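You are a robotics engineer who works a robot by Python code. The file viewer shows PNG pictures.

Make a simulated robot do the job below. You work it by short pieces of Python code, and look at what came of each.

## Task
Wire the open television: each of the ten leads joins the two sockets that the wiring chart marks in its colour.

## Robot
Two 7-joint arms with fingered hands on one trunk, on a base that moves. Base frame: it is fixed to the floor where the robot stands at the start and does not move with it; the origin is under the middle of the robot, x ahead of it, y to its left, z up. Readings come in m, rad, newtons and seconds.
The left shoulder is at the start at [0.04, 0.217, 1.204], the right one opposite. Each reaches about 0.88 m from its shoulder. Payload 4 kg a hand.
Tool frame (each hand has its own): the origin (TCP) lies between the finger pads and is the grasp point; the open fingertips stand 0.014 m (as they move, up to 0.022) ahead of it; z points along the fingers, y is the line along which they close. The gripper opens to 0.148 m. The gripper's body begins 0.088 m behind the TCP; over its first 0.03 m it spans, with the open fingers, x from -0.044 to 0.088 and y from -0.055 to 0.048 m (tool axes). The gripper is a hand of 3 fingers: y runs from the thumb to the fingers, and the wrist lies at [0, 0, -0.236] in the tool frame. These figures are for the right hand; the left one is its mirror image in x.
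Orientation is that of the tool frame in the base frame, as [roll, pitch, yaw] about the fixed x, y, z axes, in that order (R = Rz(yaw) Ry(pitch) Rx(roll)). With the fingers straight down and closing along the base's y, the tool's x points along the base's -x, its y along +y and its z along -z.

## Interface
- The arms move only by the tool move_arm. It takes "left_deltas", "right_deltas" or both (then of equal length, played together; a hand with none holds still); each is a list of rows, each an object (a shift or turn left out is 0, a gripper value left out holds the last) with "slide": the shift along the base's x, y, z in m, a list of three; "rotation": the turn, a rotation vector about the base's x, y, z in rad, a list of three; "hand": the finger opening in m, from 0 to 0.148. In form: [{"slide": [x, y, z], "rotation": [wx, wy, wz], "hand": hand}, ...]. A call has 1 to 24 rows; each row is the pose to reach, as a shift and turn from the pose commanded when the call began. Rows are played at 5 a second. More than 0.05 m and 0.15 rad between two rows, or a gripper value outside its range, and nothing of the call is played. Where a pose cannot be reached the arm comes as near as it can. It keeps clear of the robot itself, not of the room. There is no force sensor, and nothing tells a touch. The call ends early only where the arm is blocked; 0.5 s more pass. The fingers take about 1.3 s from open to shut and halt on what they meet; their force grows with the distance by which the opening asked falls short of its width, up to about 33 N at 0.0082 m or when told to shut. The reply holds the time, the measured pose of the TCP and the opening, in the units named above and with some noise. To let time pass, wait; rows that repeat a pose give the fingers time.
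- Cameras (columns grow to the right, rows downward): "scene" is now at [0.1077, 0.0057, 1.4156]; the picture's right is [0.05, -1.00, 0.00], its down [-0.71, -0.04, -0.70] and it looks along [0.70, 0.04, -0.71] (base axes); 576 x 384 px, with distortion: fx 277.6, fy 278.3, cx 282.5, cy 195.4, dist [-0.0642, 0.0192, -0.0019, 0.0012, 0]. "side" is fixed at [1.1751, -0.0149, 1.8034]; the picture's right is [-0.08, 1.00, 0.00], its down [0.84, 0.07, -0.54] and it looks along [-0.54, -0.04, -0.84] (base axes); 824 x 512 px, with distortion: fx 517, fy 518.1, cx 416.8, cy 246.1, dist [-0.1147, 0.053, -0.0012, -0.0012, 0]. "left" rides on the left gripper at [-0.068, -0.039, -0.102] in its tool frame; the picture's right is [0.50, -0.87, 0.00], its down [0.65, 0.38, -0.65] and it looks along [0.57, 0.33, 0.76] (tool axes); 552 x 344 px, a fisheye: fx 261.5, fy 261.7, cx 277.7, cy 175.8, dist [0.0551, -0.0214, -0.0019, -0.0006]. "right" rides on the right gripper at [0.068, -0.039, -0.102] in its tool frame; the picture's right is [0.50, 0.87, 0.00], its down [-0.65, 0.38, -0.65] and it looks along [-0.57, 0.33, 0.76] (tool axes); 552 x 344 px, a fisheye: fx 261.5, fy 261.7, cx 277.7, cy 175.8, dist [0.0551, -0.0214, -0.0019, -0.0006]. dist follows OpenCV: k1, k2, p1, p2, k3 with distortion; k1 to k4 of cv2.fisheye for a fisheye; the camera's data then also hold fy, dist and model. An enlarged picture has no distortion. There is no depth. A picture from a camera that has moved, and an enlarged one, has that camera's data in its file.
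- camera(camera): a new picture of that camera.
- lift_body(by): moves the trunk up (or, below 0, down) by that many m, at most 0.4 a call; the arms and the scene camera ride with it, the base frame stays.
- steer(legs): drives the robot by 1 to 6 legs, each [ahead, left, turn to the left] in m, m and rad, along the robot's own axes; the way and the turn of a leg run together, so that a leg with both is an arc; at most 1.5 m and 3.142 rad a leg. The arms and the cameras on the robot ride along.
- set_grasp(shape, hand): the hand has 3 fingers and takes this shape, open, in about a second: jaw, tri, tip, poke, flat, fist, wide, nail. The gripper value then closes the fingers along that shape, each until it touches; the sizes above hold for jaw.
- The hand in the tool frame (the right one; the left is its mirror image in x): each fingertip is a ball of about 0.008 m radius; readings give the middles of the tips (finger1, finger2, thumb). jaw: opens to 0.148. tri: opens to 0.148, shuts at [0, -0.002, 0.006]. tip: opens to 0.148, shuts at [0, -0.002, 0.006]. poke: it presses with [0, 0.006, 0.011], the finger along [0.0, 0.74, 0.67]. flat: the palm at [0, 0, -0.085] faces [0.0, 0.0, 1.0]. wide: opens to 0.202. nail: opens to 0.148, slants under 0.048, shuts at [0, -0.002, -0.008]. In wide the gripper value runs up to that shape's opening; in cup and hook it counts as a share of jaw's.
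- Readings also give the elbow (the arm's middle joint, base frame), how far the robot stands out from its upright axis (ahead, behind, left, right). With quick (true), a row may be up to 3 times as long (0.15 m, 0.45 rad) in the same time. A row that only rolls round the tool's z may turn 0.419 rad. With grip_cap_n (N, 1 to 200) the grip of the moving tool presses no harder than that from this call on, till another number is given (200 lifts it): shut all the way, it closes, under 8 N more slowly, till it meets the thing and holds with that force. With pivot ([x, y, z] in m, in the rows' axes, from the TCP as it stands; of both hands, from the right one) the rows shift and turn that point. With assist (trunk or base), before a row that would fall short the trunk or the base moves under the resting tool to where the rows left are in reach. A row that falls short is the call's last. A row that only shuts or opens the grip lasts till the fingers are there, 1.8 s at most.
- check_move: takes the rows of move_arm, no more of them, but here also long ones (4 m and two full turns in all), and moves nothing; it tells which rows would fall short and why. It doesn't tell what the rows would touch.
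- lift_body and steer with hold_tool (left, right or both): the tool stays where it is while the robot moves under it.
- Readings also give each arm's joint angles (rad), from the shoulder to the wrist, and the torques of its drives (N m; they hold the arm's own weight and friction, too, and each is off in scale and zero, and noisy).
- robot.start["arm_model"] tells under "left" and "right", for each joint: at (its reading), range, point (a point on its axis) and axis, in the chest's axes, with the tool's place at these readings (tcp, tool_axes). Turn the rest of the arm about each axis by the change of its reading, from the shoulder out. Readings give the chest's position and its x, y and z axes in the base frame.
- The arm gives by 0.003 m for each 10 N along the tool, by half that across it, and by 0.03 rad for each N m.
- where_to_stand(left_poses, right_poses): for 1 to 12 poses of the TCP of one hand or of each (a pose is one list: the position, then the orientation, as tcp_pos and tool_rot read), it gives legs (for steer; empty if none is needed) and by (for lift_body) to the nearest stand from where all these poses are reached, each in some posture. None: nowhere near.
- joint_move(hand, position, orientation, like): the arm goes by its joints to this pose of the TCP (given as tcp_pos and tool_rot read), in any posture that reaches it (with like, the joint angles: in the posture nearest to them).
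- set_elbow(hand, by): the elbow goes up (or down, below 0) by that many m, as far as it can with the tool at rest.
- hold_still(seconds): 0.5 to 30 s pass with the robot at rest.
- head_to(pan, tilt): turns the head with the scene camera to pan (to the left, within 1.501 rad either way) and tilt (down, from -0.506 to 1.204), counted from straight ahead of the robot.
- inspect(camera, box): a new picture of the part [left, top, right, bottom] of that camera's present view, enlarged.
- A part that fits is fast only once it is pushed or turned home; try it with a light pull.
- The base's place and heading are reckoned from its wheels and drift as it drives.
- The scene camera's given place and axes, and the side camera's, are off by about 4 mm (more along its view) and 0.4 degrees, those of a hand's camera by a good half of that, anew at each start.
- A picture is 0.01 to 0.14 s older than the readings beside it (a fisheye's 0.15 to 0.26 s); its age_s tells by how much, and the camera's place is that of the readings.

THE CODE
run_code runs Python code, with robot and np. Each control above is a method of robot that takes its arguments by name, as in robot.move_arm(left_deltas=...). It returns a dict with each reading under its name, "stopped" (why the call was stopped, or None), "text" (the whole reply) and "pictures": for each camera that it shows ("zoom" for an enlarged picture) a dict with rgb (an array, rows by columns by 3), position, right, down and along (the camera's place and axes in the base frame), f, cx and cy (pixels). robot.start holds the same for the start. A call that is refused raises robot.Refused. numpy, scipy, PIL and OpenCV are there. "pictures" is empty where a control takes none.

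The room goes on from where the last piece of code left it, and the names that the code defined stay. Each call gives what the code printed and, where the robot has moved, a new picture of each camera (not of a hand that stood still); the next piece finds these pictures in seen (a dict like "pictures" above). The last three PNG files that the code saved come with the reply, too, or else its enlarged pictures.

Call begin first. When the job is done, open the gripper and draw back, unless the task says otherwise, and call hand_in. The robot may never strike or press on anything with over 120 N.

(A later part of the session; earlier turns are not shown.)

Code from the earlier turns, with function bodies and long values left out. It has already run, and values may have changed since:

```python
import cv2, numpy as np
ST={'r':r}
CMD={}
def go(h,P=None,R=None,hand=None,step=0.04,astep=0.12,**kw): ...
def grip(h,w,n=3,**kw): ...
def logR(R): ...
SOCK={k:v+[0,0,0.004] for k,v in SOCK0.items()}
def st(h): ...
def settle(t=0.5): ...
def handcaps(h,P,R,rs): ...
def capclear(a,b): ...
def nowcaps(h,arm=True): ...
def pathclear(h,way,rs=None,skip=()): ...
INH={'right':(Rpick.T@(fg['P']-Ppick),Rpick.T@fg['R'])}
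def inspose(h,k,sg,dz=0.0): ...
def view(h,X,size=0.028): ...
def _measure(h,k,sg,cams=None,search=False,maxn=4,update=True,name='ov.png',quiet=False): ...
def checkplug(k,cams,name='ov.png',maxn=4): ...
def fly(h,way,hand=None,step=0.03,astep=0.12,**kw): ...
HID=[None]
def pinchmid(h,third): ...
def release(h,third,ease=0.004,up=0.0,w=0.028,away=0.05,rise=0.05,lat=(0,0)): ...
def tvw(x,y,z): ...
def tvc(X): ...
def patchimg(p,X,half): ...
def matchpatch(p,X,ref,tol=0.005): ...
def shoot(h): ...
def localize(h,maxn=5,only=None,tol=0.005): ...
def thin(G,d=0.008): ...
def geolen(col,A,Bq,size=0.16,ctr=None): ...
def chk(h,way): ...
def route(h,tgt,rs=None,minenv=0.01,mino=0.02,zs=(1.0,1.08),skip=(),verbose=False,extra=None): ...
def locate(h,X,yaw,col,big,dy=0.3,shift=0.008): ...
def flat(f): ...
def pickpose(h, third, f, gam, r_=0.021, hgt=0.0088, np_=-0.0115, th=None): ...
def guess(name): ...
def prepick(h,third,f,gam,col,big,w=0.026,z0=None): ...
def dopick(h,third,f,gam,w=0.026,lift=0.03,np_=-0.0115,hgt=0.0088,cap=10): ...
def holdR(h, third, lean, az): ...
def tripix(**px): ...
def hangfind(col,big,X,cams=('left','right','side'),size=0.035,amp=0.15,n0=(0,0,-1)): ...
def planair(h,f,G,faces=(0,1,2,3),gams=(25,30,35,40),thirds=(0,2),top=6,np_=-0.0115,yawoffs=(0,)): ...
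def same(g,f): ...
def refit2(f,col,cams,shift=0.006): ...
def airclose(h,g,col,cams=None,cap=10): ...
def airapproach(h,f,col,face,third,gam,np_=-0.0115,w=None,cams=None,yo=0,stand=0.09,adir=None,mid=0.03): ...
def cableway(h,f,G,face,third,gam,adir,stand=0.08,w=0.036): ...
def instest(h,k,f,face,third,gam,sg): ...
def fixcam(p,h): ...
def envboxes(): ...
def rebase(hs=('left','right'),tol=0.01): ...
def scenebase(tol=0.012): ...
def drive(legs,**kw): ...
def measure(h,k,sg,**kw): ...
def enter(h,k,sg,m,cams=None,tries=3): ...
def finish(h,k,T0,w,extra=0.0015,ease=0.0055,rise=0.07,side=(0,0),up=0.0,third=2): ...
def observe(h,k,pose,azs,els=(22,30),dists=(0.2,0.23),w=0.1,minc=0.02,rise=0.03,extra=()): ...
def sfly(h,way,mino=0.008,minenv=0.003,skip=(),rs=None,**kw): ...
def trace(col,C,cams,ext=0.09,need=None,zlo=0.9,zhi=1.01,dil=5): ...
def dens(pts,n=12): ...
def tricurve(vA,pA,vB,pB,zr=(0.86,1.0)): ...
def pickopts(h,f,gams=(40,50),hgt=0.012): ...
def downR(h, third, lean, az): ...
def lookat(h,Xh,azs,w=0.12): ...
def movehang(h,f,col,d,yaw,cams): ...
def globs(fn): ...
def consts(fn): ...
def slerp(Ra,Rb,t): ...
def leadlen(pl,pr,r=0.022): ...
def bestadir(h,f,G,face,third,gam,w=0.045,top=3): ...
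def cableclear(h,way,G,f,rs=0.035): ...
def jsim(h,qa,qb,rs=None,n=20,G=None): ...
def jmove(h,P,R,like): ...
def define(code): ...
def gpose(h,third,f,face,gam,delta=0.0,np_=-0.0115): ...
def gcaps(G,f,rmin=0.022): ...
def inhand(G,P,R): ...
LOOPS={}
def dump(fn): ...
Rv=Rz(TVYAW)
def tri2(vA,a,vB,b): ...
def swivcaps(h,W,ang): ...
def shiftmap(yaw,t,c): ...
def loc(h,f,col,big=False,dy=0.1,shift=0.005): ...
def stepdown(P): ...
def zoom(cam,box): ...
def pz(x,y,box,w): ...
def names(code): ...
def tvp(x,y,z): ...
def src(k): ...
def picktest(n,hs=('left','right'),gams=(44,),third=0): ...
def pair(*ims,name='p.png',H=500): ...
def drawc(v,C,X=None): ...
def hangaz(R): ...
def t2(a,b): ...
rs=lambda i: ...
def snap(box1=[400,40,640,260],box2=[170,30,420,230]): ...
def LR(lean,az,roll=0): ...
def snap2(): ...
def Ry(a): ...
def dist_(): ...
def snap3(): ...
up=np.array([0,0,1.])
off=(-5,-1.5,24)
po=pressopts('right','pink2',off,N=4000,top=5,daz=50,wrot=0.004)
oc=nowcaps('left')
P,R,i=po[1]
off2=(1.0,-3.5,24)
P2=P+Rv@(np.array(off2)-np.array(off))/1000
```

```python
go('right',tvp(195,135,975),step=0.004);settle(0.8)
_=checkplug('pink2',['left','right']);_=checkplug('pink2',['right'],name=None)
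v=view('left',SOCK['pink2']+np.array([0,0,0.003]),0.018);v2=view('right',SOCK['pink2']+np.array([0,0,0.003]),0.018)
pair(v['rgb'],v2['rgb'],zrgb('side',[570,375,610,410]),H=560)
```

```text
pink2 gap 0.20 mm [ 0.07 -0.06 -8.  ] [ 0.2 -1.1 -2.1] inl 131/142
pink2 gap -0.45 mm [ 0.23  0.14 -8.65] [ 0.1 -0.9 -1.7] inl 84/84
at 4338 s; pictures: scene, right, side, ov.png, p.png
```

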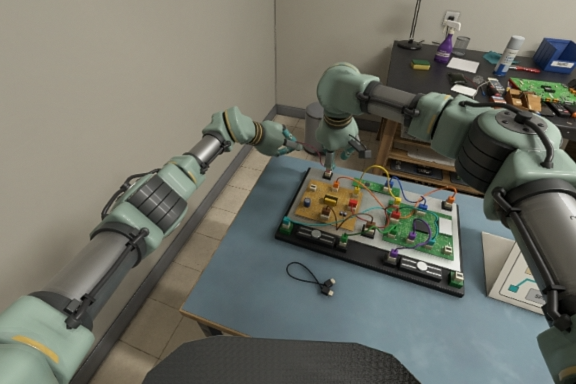

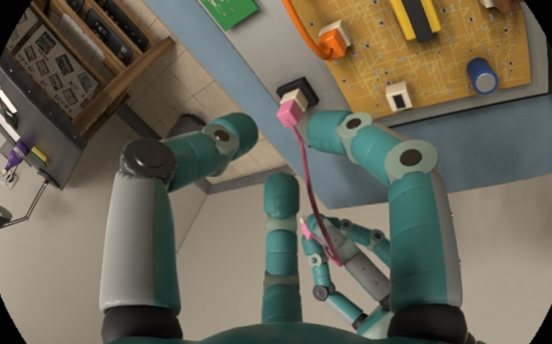

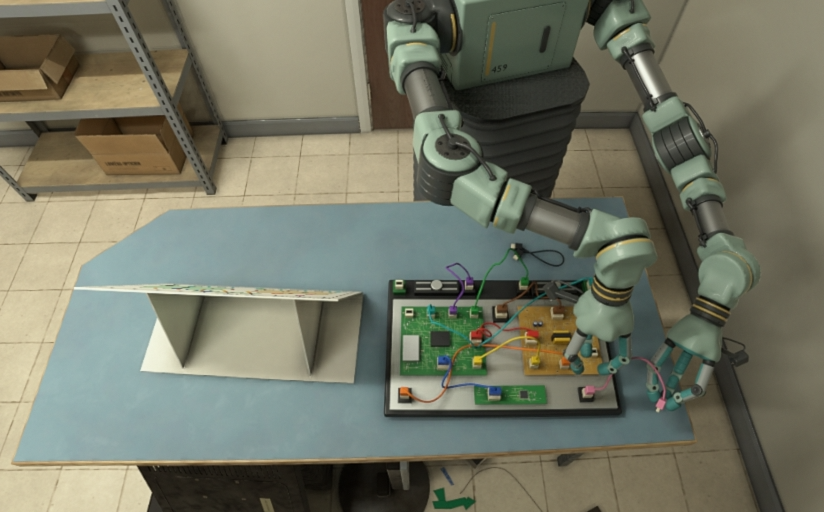

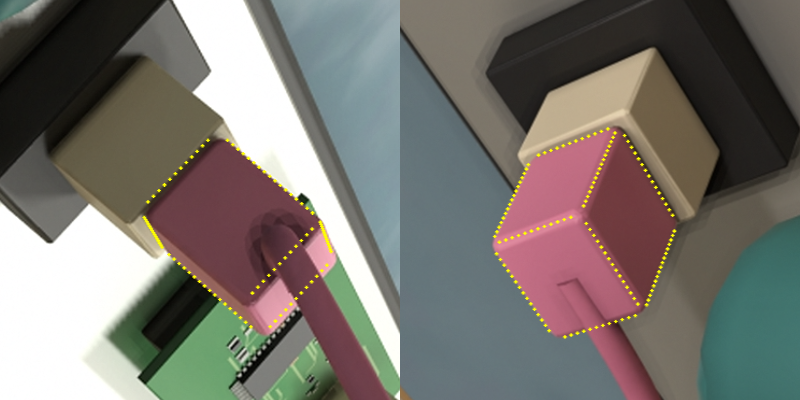

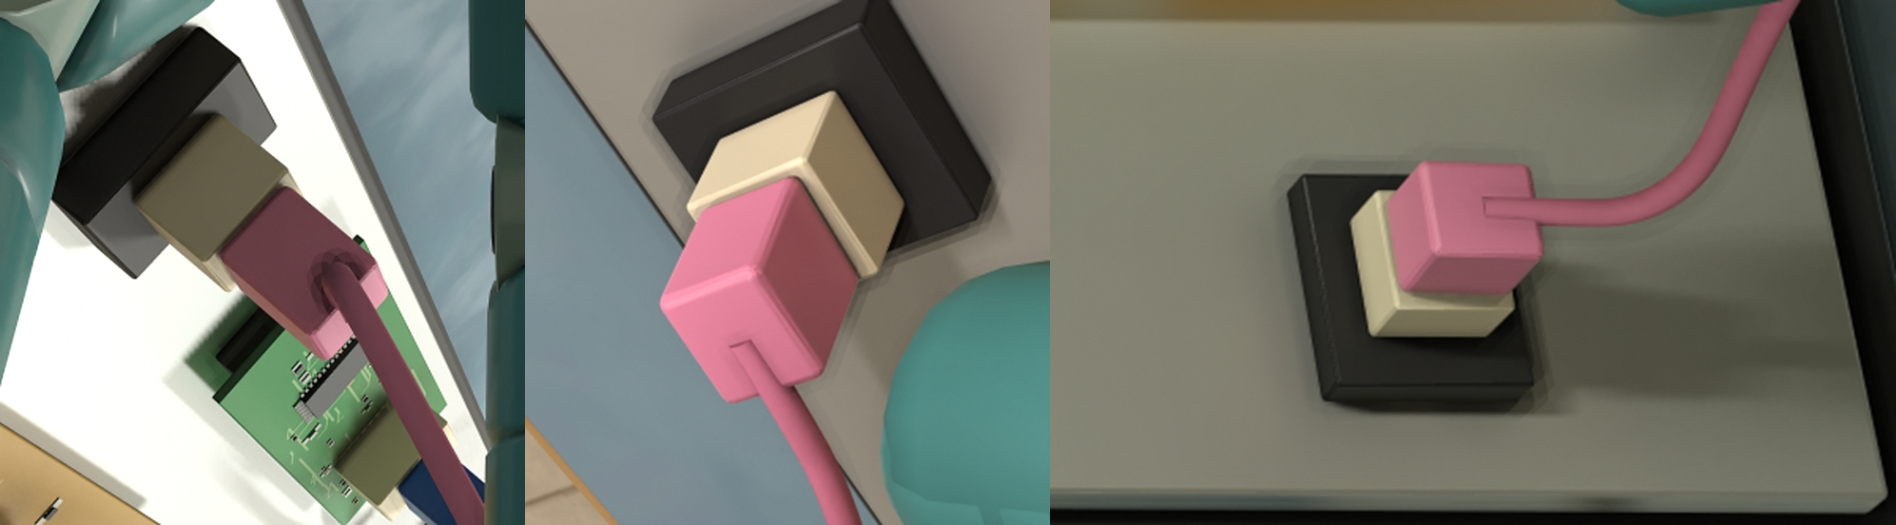

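```python
LOOPS.pop('pink')
way=[(tvp(190,130,1020),CMD['right'][1]),(tvp(130,90,1085),CMD['right'][1])]
print(lclear('right',way,0.022),pathclear('right',way,rs=0.022))
fly('right',way,step=0.01);grip('right',0.002,n=3,grip_cap_n=10);settle(0.4)
tgL=inspose('left','pink1',1,0.013)
print(tetherlen('left',tgL,'pink2'),tetherlen('left',CMD['left'],'pink2'))
for tn in (-0.2,-0.26):
  with standat(0,0,tn,0):
    insinfo('left','pink1')
    out=holdscan('right','pink1',tgL,N=80000,azr=(130,330),dr=(0.06,0.2),zr=(0.93,1.08),lar=(150,280),lnr=(0.2,1.35),elmax=45)
```

```text
0.04 {'ik': True, 'env': (0.0622, 'plug_orange1'), 'other': 0.0662, 'arm': (0.1749, 'chart'), 'q': array([ 1.84,  0.39, -1.68,  1.47,  2.03, -1.85, -0.05])}
Traceback (most recent call last):
  File "code617", line 4, in <module>
    fly('right',way,step=0.01);grip('right',0.002,n=3,grip_cap_n=10);settle(0.4)
                                                                     ~~~~~~^^^^^
  File "code27", line 4, in settle
    def settle(t=0.5): return upd(robot.hold_still(seconds=t))
                                  ~~~~~~~~~~~~~~~~^^^^^^^^^^^
Refused: 0.4 is not a number from 0.5 to 30
at 4345 s; pictures: scene, right, side
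```

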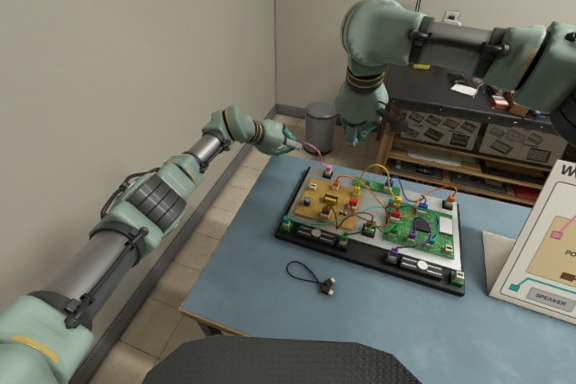

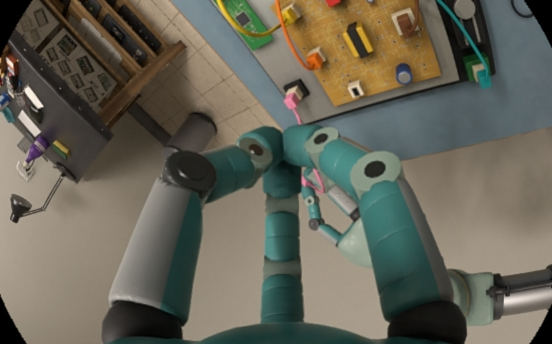

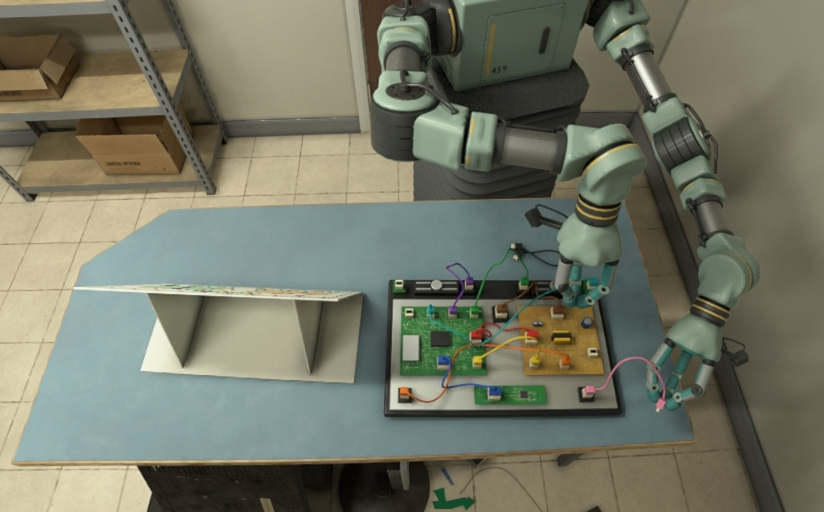

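```python
tgL=inspose('left','pink1',1,0.013)
print(tetherlen('left',tgL,'pink2'),tetherlen('left',CMD['left'],'pink2'))
for tn in (-0.22,):
  with standat(0,0,tn,0):
    insinfo('left','pink1')
    out=holdscan('right','pink1',tgL,N=100000,azr=(130,330),dr=(0.06,0.2),zr=(0.93,1.08),lar=(150,280),lnr=(0.2,1.35),elmax=45)
    ok=[d for d in out if d['vis']>0.001 and d['lo']>0.014 and d['oth']>0.025]
    print(len(ok),np.histogram([d['caz'] for d in ok],bins=range(120,340,20)))
```

```text
(np.float64(0.14848264337001615), np.float64(1.4837687226590721)) (np.float64(0.19622927347020158), np.float64(1.5020675101394985))
left pink1 sg 1 third az 95 gap az -84 (0.0109, 'power') {'green': 0.146, 'purple': 0.234, 'brown': 0.065, 'red': 0.1, 'yellow': 0.1, 'blue': 0.183, 'orange': 0.044, 'teal': 0.101} (array([ 1.54,  0.18, -1.78,  0.65, -1.63,  1.58, -0.66]), 0.59)
left pink1 sg -1 third az -84 gap az 95 (0.0088, 'trafo') {'green': 0.092, 'purple': 0.148, 'brown': 0.059, 'red': 0.064, 'yellow': 0.045, 'blue': 0.143, 'orange': 0.01, 'teal': 0.081} (array([ 1.46, -0.1 , -1.52,  0.47, -2.56,  1.98,  2.47]), 0.3)
{'fov': 74977, 'own': 7222, 'env plug_brown1': 188, 'reach': 6186, 'other': 1554, 'env plug_teal2': 217, 'env plug_green2': 176, 'env plug_brown2': 168, 'env plug_green1': 33, 'env plug_red2': 57, 'env plug_red1': 206, 'env plug_yellow1': 101, 'env plug_blue2': 21, 'env knobL': 14, 'env plug_yellow2': 40, 'env plug_blue1': 4, 'env chart': 39, 'env plug_orange1': 39, 'env plug_purple2': 16, 'env spkL': 11, 'env trafo': 10, 'env caps': 1, 'env plug_purple1': 4, 'env timing': 1} 8715
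[ 13. 168. 955.] [ 0.8  -0.33 -0.5 ] L 0.000 th 0 own 0.0185 vis 0.0079 el 10 dist 0.25 caz 168 loops 0.027 oth 0.067
[ 70. 224. 930.] [ 0.91 -0.27 -0.32] L 0.000 th 0 own 0.0059 vis 0.0072 el 10 dist 0.22 caz 138 loops 0.046 oth 0.045
[ 49. 121. 977.] [ 0.97  0.03 -0.24] L 0.000 th 0 own 0.0225 vis 0.0080 el 10 dist 0.23 caz 206 loops 0.029 oth 0.046
[ -8. 165. 979.] [ 0.52  0.79 -0.32] L 0.000 th 0 own 0.0155 vis 0.0078 el 10 dist 0.27 caz 203 loops 0.030 oth 0.088
[ -5. 191. 971.] [ 0.92 -0.16 -0.36] L 0.000 th 0 own 0.0259 vis 0.0075 el 10 dist 0.28 caz 183 loops 0.038 oth 0.086
[ 18. 143. 968.] [ 0.9   0.25 -0.36] L 0.000 th 0 own 0.0309 vis 0.0075 el 10 dist 0.26 caz 187 loops 0.038 oth 0.064
[ 46. 209. 969.] [ 0.77  0.57 -0.27] L 0.000 th 0 own 0.0068 vis 0.0076 el 10 dist 0.22 caz 181 loops 0.025 oth 0.039
[ 48. 165. 954.] [ 0.87  0.07 -0.49] L 0.000 th 0 own 0.0176 vis 0.0075 el 10 dist 0.23 caz 190 loops 0.028 oth 0.030
4209 (array([101, 412, 553, 642, 709, 726, 467, 399, 159,  41]), array([120, 140, 160, 180, 200, 220, 240, 260, 280, 300, 320]))
at 4345 s; pictures: none, as the robot has not moved
```

```python
go('left',tvp(222,245,962),step=0.005);settle(0.5);st('left');Pk=CMD['left']
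drive([[0,0,-0.22]],hold_tool='left');setsh();print(ST['r']['robot x, y, heading']);st('left');st('right');print((CMD['left'][0]-Pk[0])*1000)
rebase(hs=('right',),tol=0.02);rebase(hs=('right',),tol=0.015)
```

```text
left tcp [0.869, 0.3593, 0.9607] q [1.157, 0.204, -0.939, 0.984, -2.183, 0.963, 0.22] elbow [0.4163, 0.4688, 1.0703] w 0.0061 tips r [0.0051 0.0132 0.0119]
None [] [0.168, 0.078, 0.184] [0.1729, 0.0809, 1.1974]
[0.168, 0.078, 0.184]
left tcp [0.8674, 0.3626, 0.9605] q [1.047, 0.546, -0.885, 1.306, -2.281, 0.984, 0.452] elbow [0.4233, 0.521, 1.0534] w 0.0061 tips r [0.0051 0.0132 0.0119]
right tcp [0.7996, 0.065, 1.0864] q [1.871, 0.396, -1.705, 1.487, 2.053, -1.831, -0.045] elbow [0.5932, -0.1778, 1.2984] w 0.0 tips r [0.007  0.0077 0.0066]
[-2.4854  4.4281 -1.55  ]
right [(176, -78), (140, 75), (222, 8), (222, -45), (100, 150)] 0.056 [ 0.1924 -3.5554  0.6287 -0.1547 -0.7496 -6.3051]
map shift [-0.7927  3.8064  0.    ] 6.304904312420636
right [(176, -78), (140, 75), (222, 8), (222, -45), (100, 150)] 0.05 [-0.2059  0.2223  0.8456 -1.4476 -0.3107 -0.5043]
map shift [0.1067 0.0905 0.    ] 0.5046121987178398
at 4353 s; pictures: scene, right, left, side, 9354_zoom.png, 9355_zoom.png, 9356_zoom.png
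```

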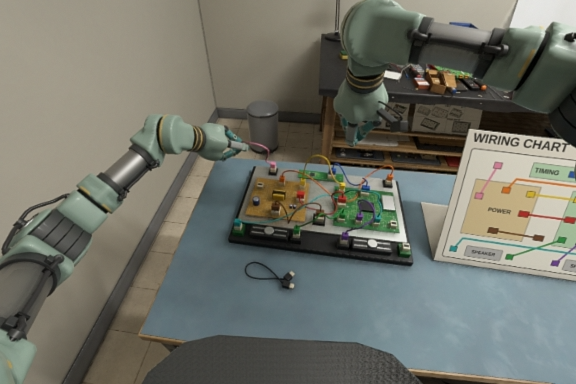

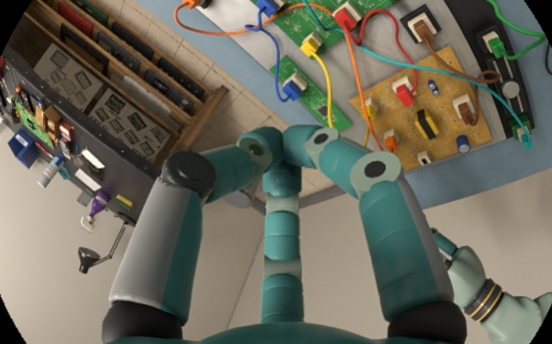

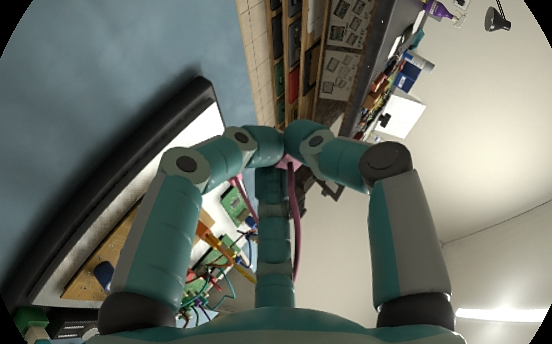

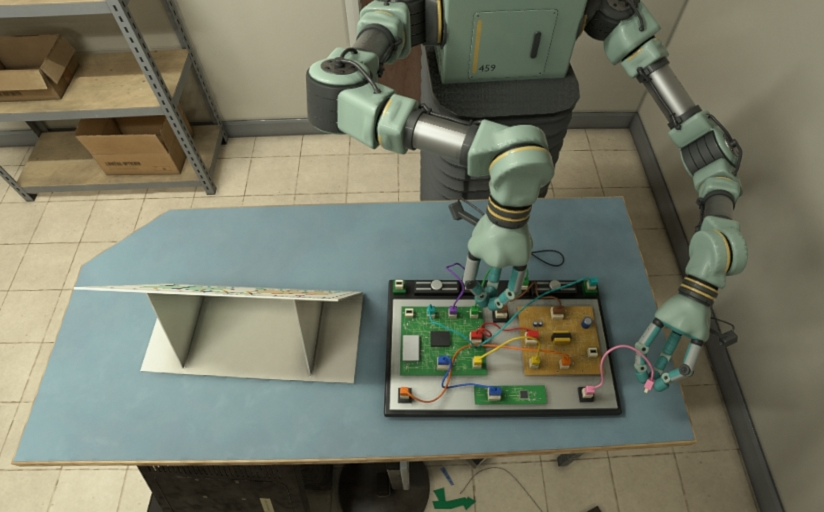

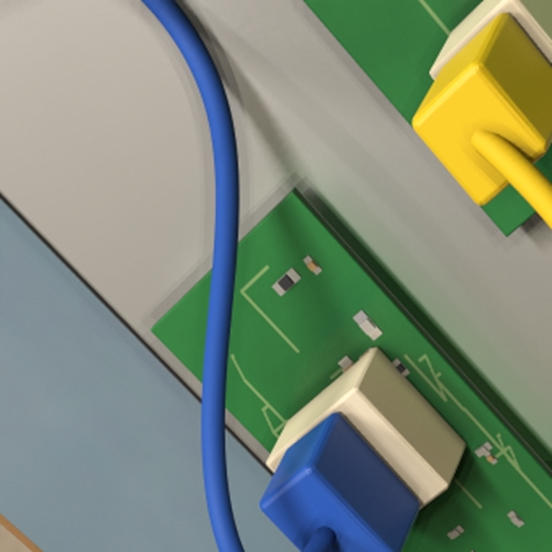

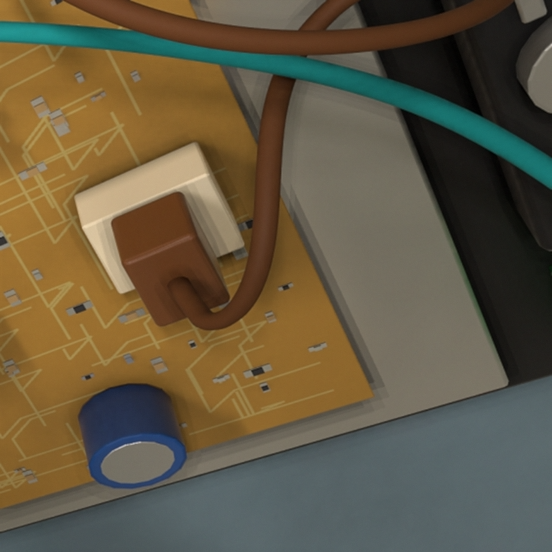

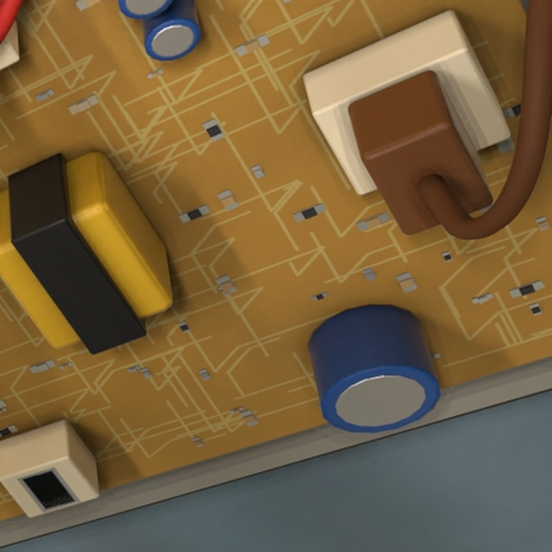

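```python
tgL=inspose('left','pink1',1,0.013);insinfo('left','pink1')
out=holdscan('right','pink1',tgL,N=100000,azr=(130,300),dr=(0.06,0.2),zr=(0.94,1.08),lar=(150,280),lnr=(0.2,1.35),elmax=36)
o2=[d for d in out if d['el']>17 and d['lo']>0.022 and d['oth']>0.035 and d['own']>0.004]
print('A');resA=eyepick('right',[d for d in o2 if d['caz']<175],tgL,azpref=158,top=4)
print('B');resB=eyepick('right',[d for d in o2 if d['caz']>=225],tgL,azpref=270,top=4)
```

```text
left pink1 sg 1 third az 96 gap az -83 (0.0109, 'power') {'green': 0.146, 'purple': 0.234, 'brown': 0.065, 'red': 0.1, 'yellow': 0.1, 'blue': 0.183, 'orange': 0.044, 'teal': 0.101} (array([ 1.54,  0.19, -1.78,  0.66, -1.64,  1.58, -0.65]), 0.59)
left pink1 sg -1 third az -83 gap az 96 (0.0088, 'trafo') {'green': 0.092, 'purple': 0.148, 'brown': 0.059, 'red': 0.064, 'yellow': 0.045, 'blue': 0.143, 'orange': 0.01, 'teal': 0.081} (array([ 1.47, -0.1 , -1.53,  0.48, -2.56,  1.98,  2.48]), 0.3)
{'fov': 87247, 'env plug_teal2': 75, 'reach': 1392, 'own': 4222, 'other': 876, 'env chart': 40, 'env plug_blue1': 5, 'env plug_yellow2': 19, 'env plug_brown2': 78, 'env plug_red2': 32, 'env plug_red1': 68, 'env plug_green2': 89, 'env plug_yellow1': 30, 'env plug_brown1': 57, 'env plug_green1': 31, 'env plug_purple2': 7, 'env plug_orange1': 3, 'env plug_purple1': 6, 'env plug_blue2': 7} 5716
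[ 21.  94. 962.] [ 0.82 -0.36 -0.44] L 0.000 th 0 own 0.0260 vis 0.0076 el 10 dist 0.24 caz 188 loops 0.016 oth 0.076
[ 27. 242. 947.] [ 0.82  0.17 -0.55] L 0.000 th 0 own 0.0156 vis 0.0058 el 10 dist 0.25 caz 176 loops 0.036 oth 0.077
[ 31. 260. 957.] [ 0.83 -0.21 -0.51] L 0.000 th 0 own 0.0075 vis 0.0082 el 10 dist 0.28 caz 151 loops 0.056 oth 0.073
[ 24. 169. 945.] [ 0.79  0.26 -0.56] L 0.000 th 0 own 0.0040 vis 0.0075 el 10 dist 0.25 caz 186 loops 0.019 oth 0.051
[ -8. 135. 942.] [ 0.83  0.04 -0.55] L 0.000 th 0 own 0.0142 vis 0.0075 el 10 dist 0.28 caz 182 loops 0.027 oth 0.094
[-10. 225. 954.] [ 0.85  0.06 -0.53] L 0.000 th 0 own 0.0030 vis 0.0079 el 10 dist 0.30 caz 166 loops 0.034 oth 0.099
[ 36. 242. 970.] [ 0.49  0.81 -0.33] L 0.000 th 0 own 0.0270 vis 0.0076 el 10 dist 0.20 caz 190 loops 0.039 oth 0.053
[-18. 209. 987.] [ 0.53  0.82 -0.22] L 0.000 th 0 own 0.0145 vis 0.0075 el 10 dist 0.27 caz 191 loops 0.045 oth 0.099
A
0 [ 35. 281. 982.] [ 0.52  0.68 -0.52] L 0.000 own 0.0160 vis 0.0054 el 20 dist 0.24 caz 172 loops 0.061 oth 0.050 [ 1.3  0.  -1.6  1.7  0.7 -1.2  1. ] arms 0.059
1 [ 45. 239. 997.] [ 0.75  0.56 -0.36] L 0.000 own 0.0064 vis 0.0054 el 20 dist 0.25 caz 172 loops 0.054 oth 0.036 [ 1.3  0.1 -1.6  1.8  0.5 -1.6  1.6] arms 0.076
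2 [  44.  255. 1032.] [ 0.69  0.67 -0.28] L 0.000 own 0.0280 vis 0.0040 el 25 dist 0.25 caz 173 loops 0.090 oth 0.038 [ 1.2  0.1 -1.5  1.8  0.4 -1.4  1.3] arms 0.080
3 [  19.  279. 1013.] [ 0.66  0.59 -0.47] L 0.000 own 0.0243 vis 0.0048 el 22 dist 0.27 caz 171 loops 0.087 oth 0.072 [ 1.4 -0.  -1.7  1.8  0.8 -1.5  1.3] arms 0.034
425 candidates
B
0 [ 180.   82. 1017.] [ 0.84  0.43 -0.34] L 0.000 own 0.0237 vis 0.0091 el 27 dist 0.21 caz 258 loops 0.027 oth 0.054 [ 1.4  0.4 -1.6  1.7  0.5 -1.2  0.1] arms 0.176
1 [ 170.   97. 1000.] [ 0.58  0.58 -0.57] L 0.000 own 0.0153 vis 0.0092 el 30 dist 0.22 caz 263 loops 0.023 oth 0.042 [ 1.4  0.4 -1.4  1.6  1.  -1.  -0.6] arms 0.181
2 [170. 106. 990.] [ 0.07  0.59 -0.81] L 0.000 own 0.0202 vis 0.0089 el 35 dist 0.23 caz 269 loops 0.024 oth 0.040 [ 1.4  0.2 -1.2  1.   2.  -1.4 -1.1] arms 0.158
3 [ 145.   98. 1003.] [ 0.53  0.73 -0.44] L 0.000 own 0.0200 vis 0.0098 el 27 dist 0.23 caz 264 loops 0.023 oth 0.044 [ 1.3  0.5 -1.4  1.7  0.9 -0.7 -0.9] arms 0.210
431 candidates
at 4353 s; pictures: none, as the robot has not moved
```

```python
Wl,pen=plan_one('left',tgL,anchor='pink2',Lmax=0.2,up0=0.0,lift=0.05,final=0.03)
for P,R in Wl: print(tvc(P).round(),(R@gapdir('left',0)).round(1))
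if pen<0.1:
    print(run1('left',Wl,step=0.007,astep=0.06))
    pair(zrgb('side',[540,290,720,420]),zrgb('scene',[190,100,330,220]),H=600)
```

```text
left roll 38 penalty 0.00 {'other': 0.167, 'L': np.float64(0.182), 'th': 92, 'loops': 0.057, 'env': 0.043, 'mg': 0.61, 'q': array([ 1.5,  0.2, -1.4,  0.7, -2. ,  1.8, -0.7]), 'arms': 0.18, 'armenv': 0.146} 0
[203. 229. 964.] [ 0.4 -0.6  0.6]
[184. 213. 967.] [ 0.4 -0.8  0.5]
[165. 197. 971.] [ 0.3 -0.9  0.4]
[146. 181. 975.] [ 0.1 -1.   0.3]
[146. 181. 955.] [ 0.1 -1.   0.3]
left tcp [0.7962, 0.2932, 0.955] q [1.513, 0.232, -1.45, 0.756, -2.018, 1.808, -0.648] elbow [0.5147, 0.417, 1.1803] w 0.0064 tips r [0.0041 0.0136 0.0124]
True
at 4374 s; pictures: scene, left, side, p.png
```

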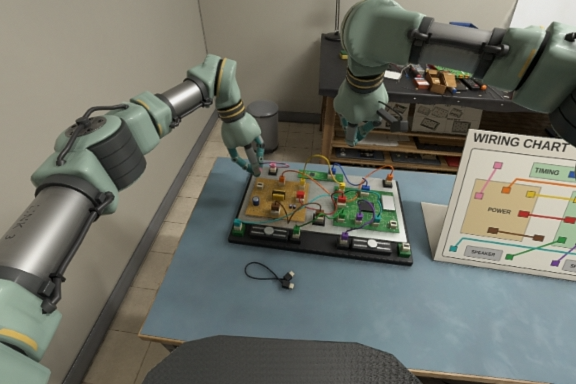

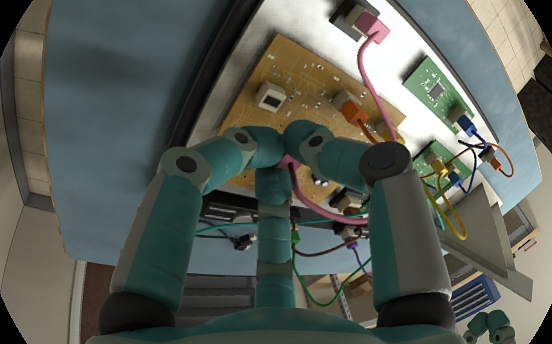

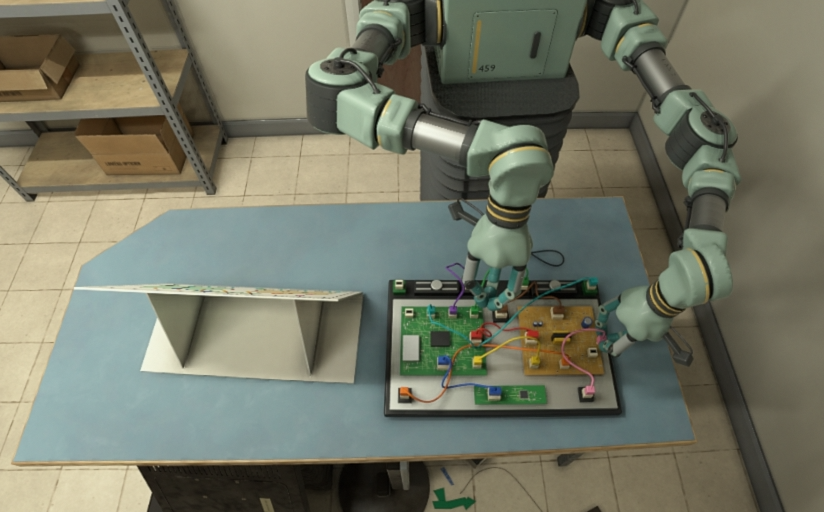

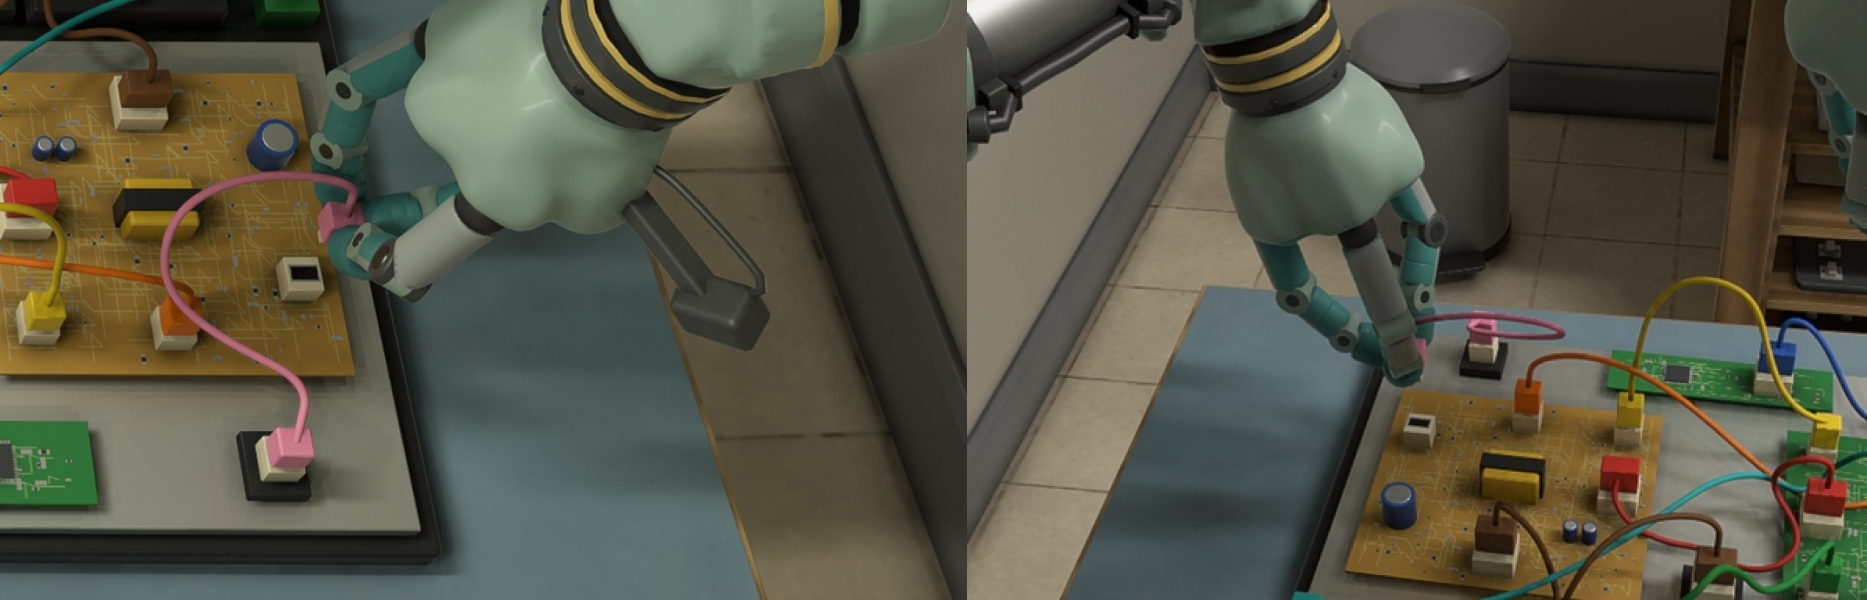

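```python
PINKARC=linecaps(np.array([tvp(146,170,975),tvp(146,140,990),tvp(150,110,980),tvp(170,100,960),tvp(190,125,935),tvp(205,150,915)]))
for d in resA[:3]:
    Wr,pen=plan_one('right',(d['P'],d['R']),up0=0.0,lift=0.04,extra=PINKARC,N=120)
    if pen<0.1: break
for P,R in Wr: print(tvc(P).round())
if pen<0.1: print(run1('right',Wr,step=0.012))
```

```text
right roll 38 penalty 0.00 {'other': 0.027, 'loops': 0.061, 'env': 0.05, 'mg': 0.45, 'q': array([ 1.3,  0. , -1.6,  1.7,  0.7, -1.2,  1. ]), 'arms': 0.069, 'armenv': 0.114} 2
[ 108.   36. 1070.]
[  84.  117. 1054.]
[  40.  169. 1022.]
[  35.  281. 1022.]
[ 35. 281. 982.]
right tcp [0.6788, 0.384, 0.9813] q [1.297, 0.054, -1.543, 1.707, 0.742, -1.223, 1.011] elbow [0.5875, -0.0566, 1.1049] w 0.0 tips r [0.007  0.0077 0.0066]
True
at 4404 s; pictures: scene, right, side
```

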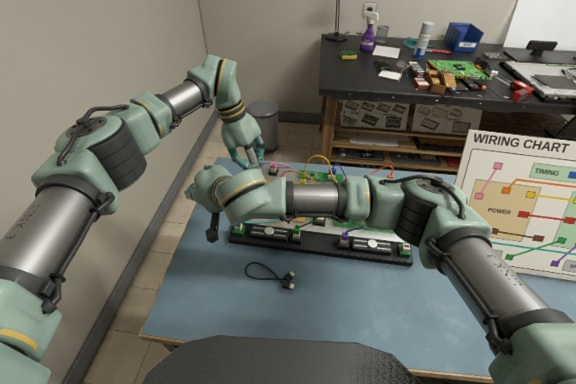

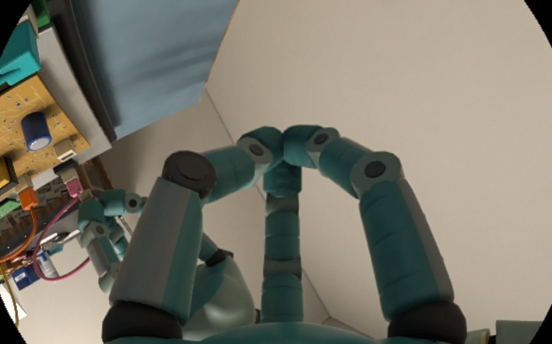

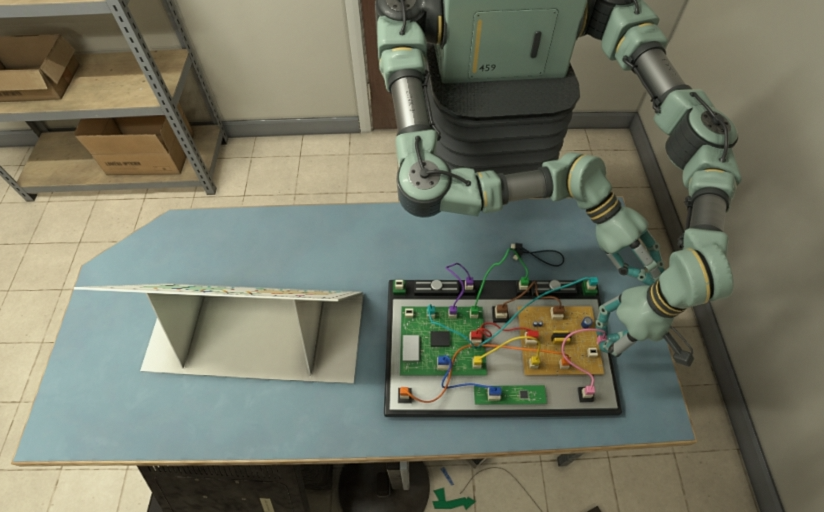

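```python
go('left',tgL[0]+up*0.01,step=0.004);go('left',tgL[0]+up*0.001,step=0.002);settle(0.7)
INH0=INH['left']
m=_measure('left','pink1',1,search=True);print(tipsin('left'))
```

```text
P [0.7962 0.2845 0.9075] n [-0.0126  0.0103 -0.9999] w [-0.0839  0.9964  0.0112] inl 41/49 rms 0.046 [ 0.0178 -0.0674  0.0556 -0.0142  0.0661 -0.0582]
tip [-0.69  0.09  3.73] rot [0.6 0.7 0.6] inl 41/49 offs 0.07 in hand [ 1.32 -0.55 -1.01] [0.5 0.5 0.6] creep 2.3 [1, 1]
[[  1.5  12.2 -10.4]
 [ 13.7   1.7 -12. ]
 [-10.1   2.  -12.6]]
at 4409 s; pictures: scene, left, side, ov.png
```

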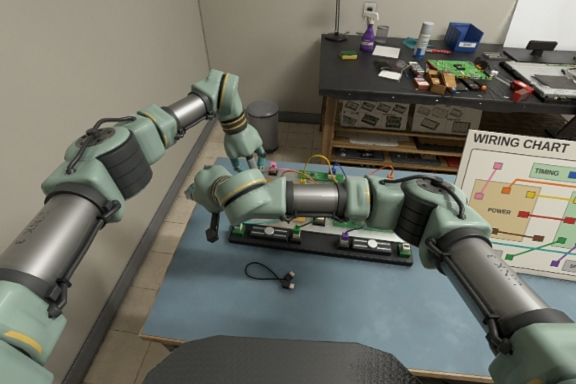

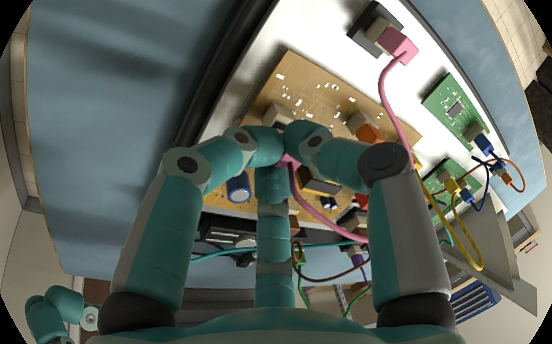

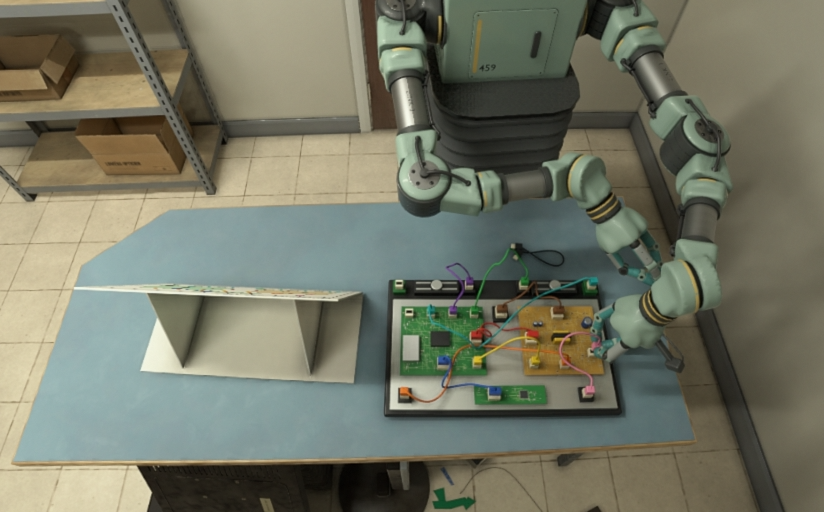

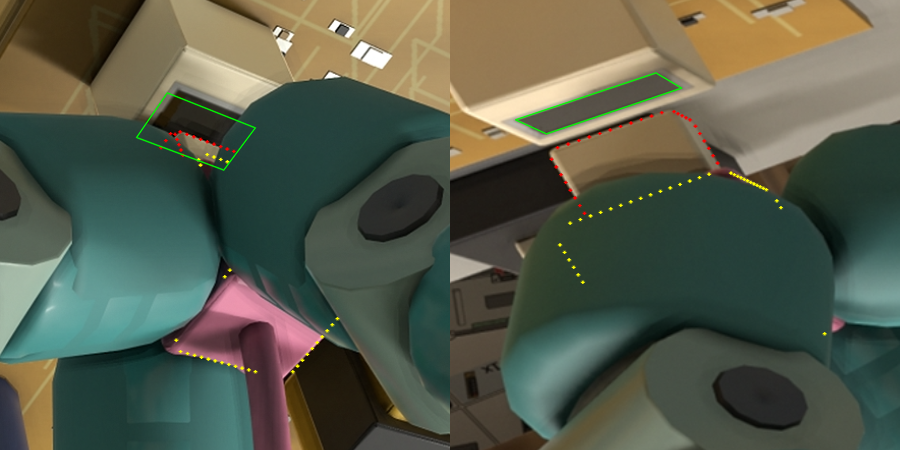

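```python
m,F=insert('left','pink1',1,m)
pair(view('right',SOCK['pink1']+up*0.005,0.025)['rgb'],zrgb('side',[560,325,630,375]),H=600)
```

```text
tip [-0.31  0.96  2.99] rot [ 0.6 -1.1  0.9] inl 42/54 offs 0.03 in hand [-0.64 -0.97 -0.96] [ 0.4 -1.1  1. ] creep 1.8 [1, 1]
tip [-0.14 -0.12  1.98] rot [-0.5 -0.4 -0.3] inl 36/55 offs 0.03 in hand [0.28 0.04 0.29] [-1.   0.7 -1.3] creep 1.7 [1, 1]
P [0.796  0.2844 0.906 ] n [ 0.091  -0.016  -0.9959] w [-0.0024  0.9999 -0.0165] inl 48/61 rms 0.054 [ 0.0153 -0.0847  0.0609 -0.0174  0.0852 -0.0598]
tip [-0.01 -0.21  2.21] rot [-1.1 -5.2 -4. ] inl 48/61 offs 0.09 in hand [-0.26  0.07  0.48] [-1.6 -4.1 -5.1] creep 1.7 [1, 1]
tip [ 0.44 -1.13 -0.39] rot [ 0.7 -3.5  0.3] inl 24/36 offs 0.02 in hand [ 0.31 -0.4  -0.42] [1.7 1.7 4.3] creep 1.8 [0, 0]
P [0.7998 0.2836 0.9037] n [ 0.2484  0.0407 -0.968 ] w [-0.2299  0.973  -0.0183] inl 39/49 rms 0.048 [ 0.0149 -0.0802  0.0571 -0.0098  0.0791 -0.058 ]
tip [ 4.98 -0.94  0.2 ] rot [  0.1 -14.6   9.1] inl 39/49 offs 0.08 in hand [ 3.34 -0.29 -0.07] [ 0.3 -9.3 13.3] creep 1.8 [0, 0]
  F [ 1.6 -0.3  0.9]
tip [ 0.78 -0.79  4.04] rot [-1.2 -0.6 -3.1] inl 35/48 offs 0.11 in hand [ 0.46 -0.14  0.59] [-0.   4.5  0.8] creep 1.5 [1, 1]
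tip [-0.74 -0.67  2.95] rot [-0.6  0.2 -0.3] inl 44/52 offs 0.04 in hand [-0.17 -0.59 -0.29] [-0.4  0.4 -0.3] creep 2.2 [1, 1]
tip [-0.26  0.33  1.93] rot [-0.1  0.1 -0.8] inl 42/54 offs 0.04 in hand [-0.12 -0.19 -0.21] [ 0.5  0.  -0.5] creep 0.9 [1, 1]
tip [ 0.47  0.29 -1.74] rot [ 0.1 -0.9 -0.1] inl 22/29 offs 0.02 in hand [-0.01 -0.07  0.22] [ 0.3 -1.1  0.6] creep 1.5 [2, 0]
  F [-2.   0.2  3. ]
entered
True
tip [ 2.59 -0.26 -0.82] rot [ 1.7  2.  -0.6] inl 19/25 offs 0.11 in hand [1.46 0.84 1.69] [2.  1.9 0.1] creep 1.5 [0, 0]
  travel 3.0 lat [0. 0.] F [-1.9 -0.1  5.1]
tip [ 0.92 -1.1  -5.1 ] rot [1.5 1.4 0.4] inl 15/20 offs 0.02 in hand [-0.42 -1.67 -1.07] [-0.3 -0.4  1. ] creep 1.9 [1, 0]
  travel 6.0 lat [-0.1  0.1] F [-0.4  0.4  7.4]
tip [ 2.14  0.1  -6.33] rot [ 4.1  2.2 -0.7] inl 20/25 offs 0.11 in hand [0.48 1.98 1.2 ] [ 2.6  0.8 -1.2] creep 0.7 [0, 0]
  travel 9.0 lat [-0.1  0.1] F [1.8 0.4 6.8]
tip [ 2.09  1.27 -6.35] rot [ 2.4  1.4 -0.3] inl 27/29 offs 0.03 in hand [ 0.13 -0.82 -0.06] [-1.6 -0.6  0.5] creep 3.4 [0, 0]
  travel 12.0 lat [-0.3  0.7] F [-0.4  0.5 10.4]
tip [ 2.18  1.02 -6.65] rot [1.9 1.9 0.9] inl 24/28 offs 0.04 in hand [ 0.13 -0.22  0.12] [-0.4  0.5  1.3] creep 3.4 [0, 0]
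  travel 15.0 lat [-0.3  0.9] F [ 0.4  0.7 14.2]
tip [ 1.72 -2.61 -9.12] rot [0.5 2.2 1.4] inl 17/18 offs 0.02 in hand [-0.52 -1.36 -0.97] [-1.4  0.2  0.3] creep 1.7 [0, 0]
  travel 18.0 lat [-0.4  1. ] F [ 0.2  0.6 17. ]
[[  2.   14.8 -12.2]
 [ 13.5   5.  -12.2]
 [ -7.8   5.4 -13.1]]
at 4446 s; pictures: scene, left, side, ov.png, p.png
```

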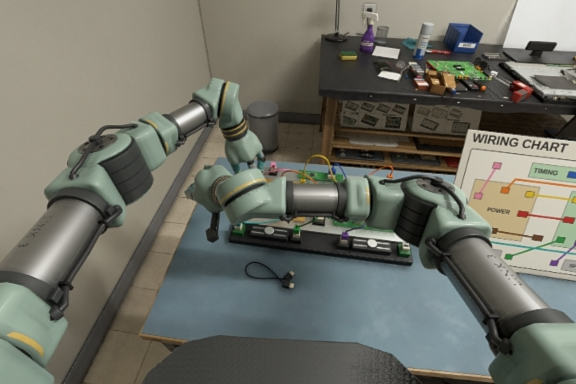

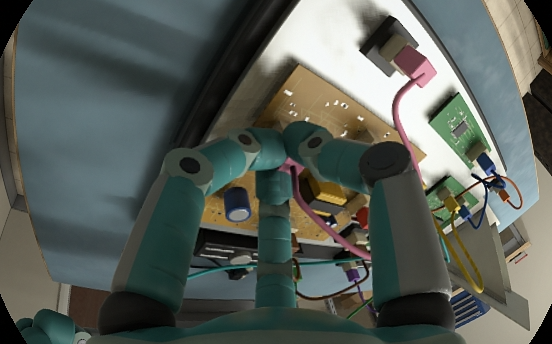

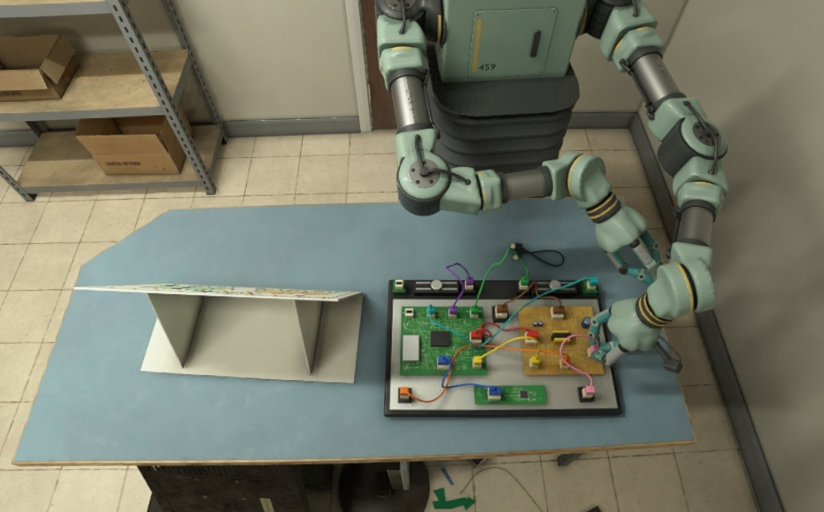

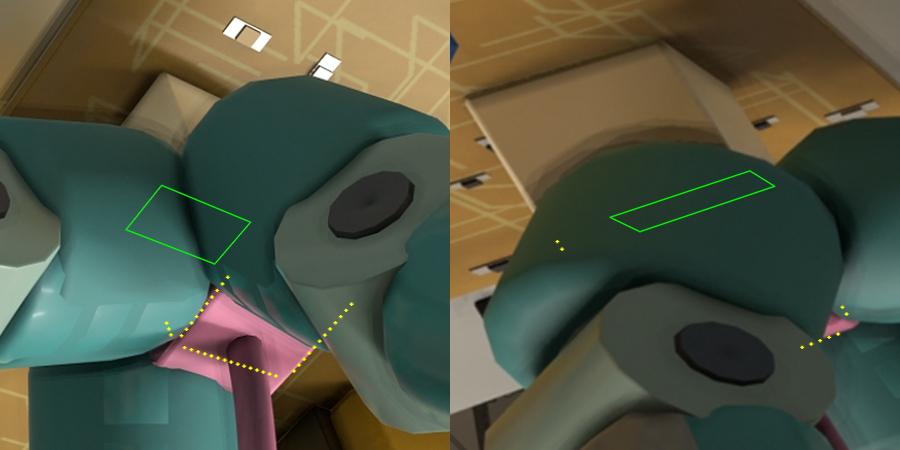

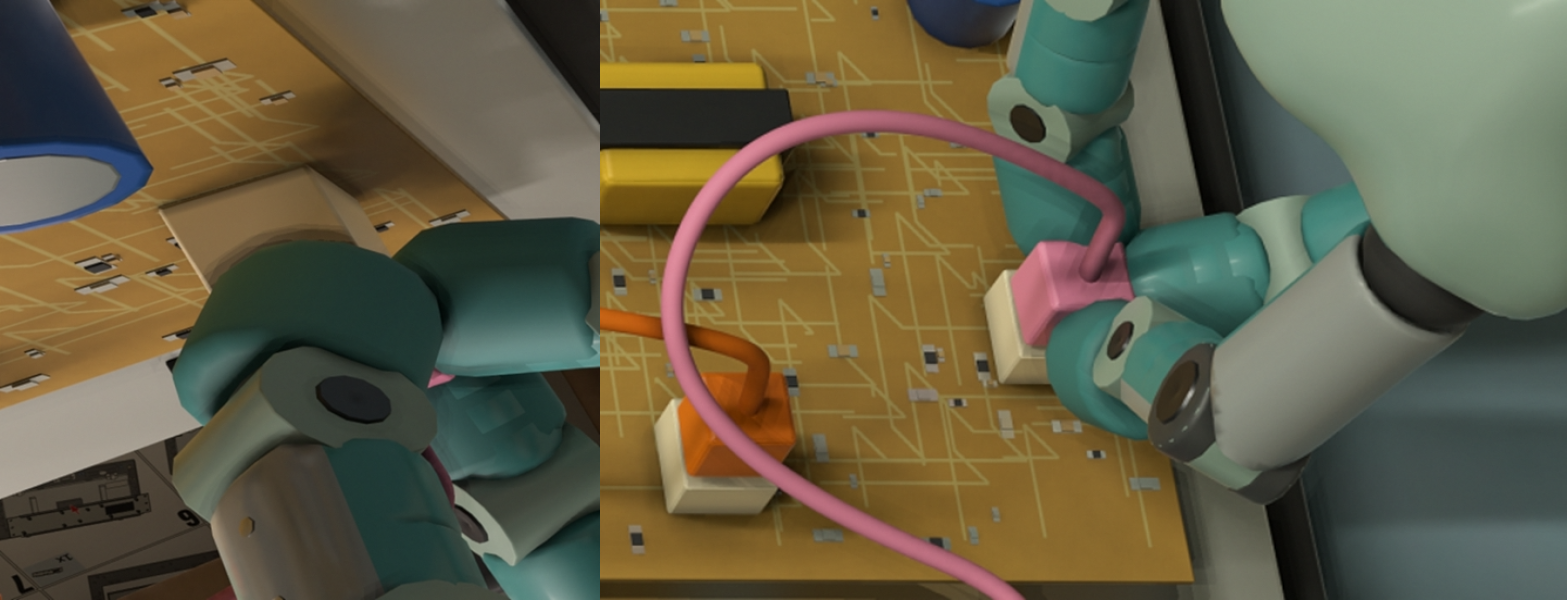

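```python
HID[0]=None
release('left','pink1',w=0.026,rise=0.02);st('left')
go('left',CMD['left'][0]+Rv@np.array([0.0,0.008,0.02]),step=0.004);settle(0.6)
_=checkplug('pink1',['left','right'])
pair(view('right',SOCK['pink1']+up*0.005,0.02)['rgb'],view('left',SOCK['pink1']+up*0.005,0.02)['rgb'],zrgb('side',[570,330,620,370]),H=520)
```

```text
ease [-0.4  0.   8.5]
left tcp [0.7955, 0.2956, 0.9285] q [1.468, 0.241, -1.454, 0.784, -2.023, 1.738, -0.56] elbow [0.5109, 0.4192, 1.1659] w 0.0262 tips r [0.0212 0.0213 0.0211]
pink1 gap -0.27 mm [-0.04 -0.18 -8.47] [ 0.4 -0.4  1.3] inl 80/89
at 4454 s; pictures: scene, left, side, ov.png, p.png
```

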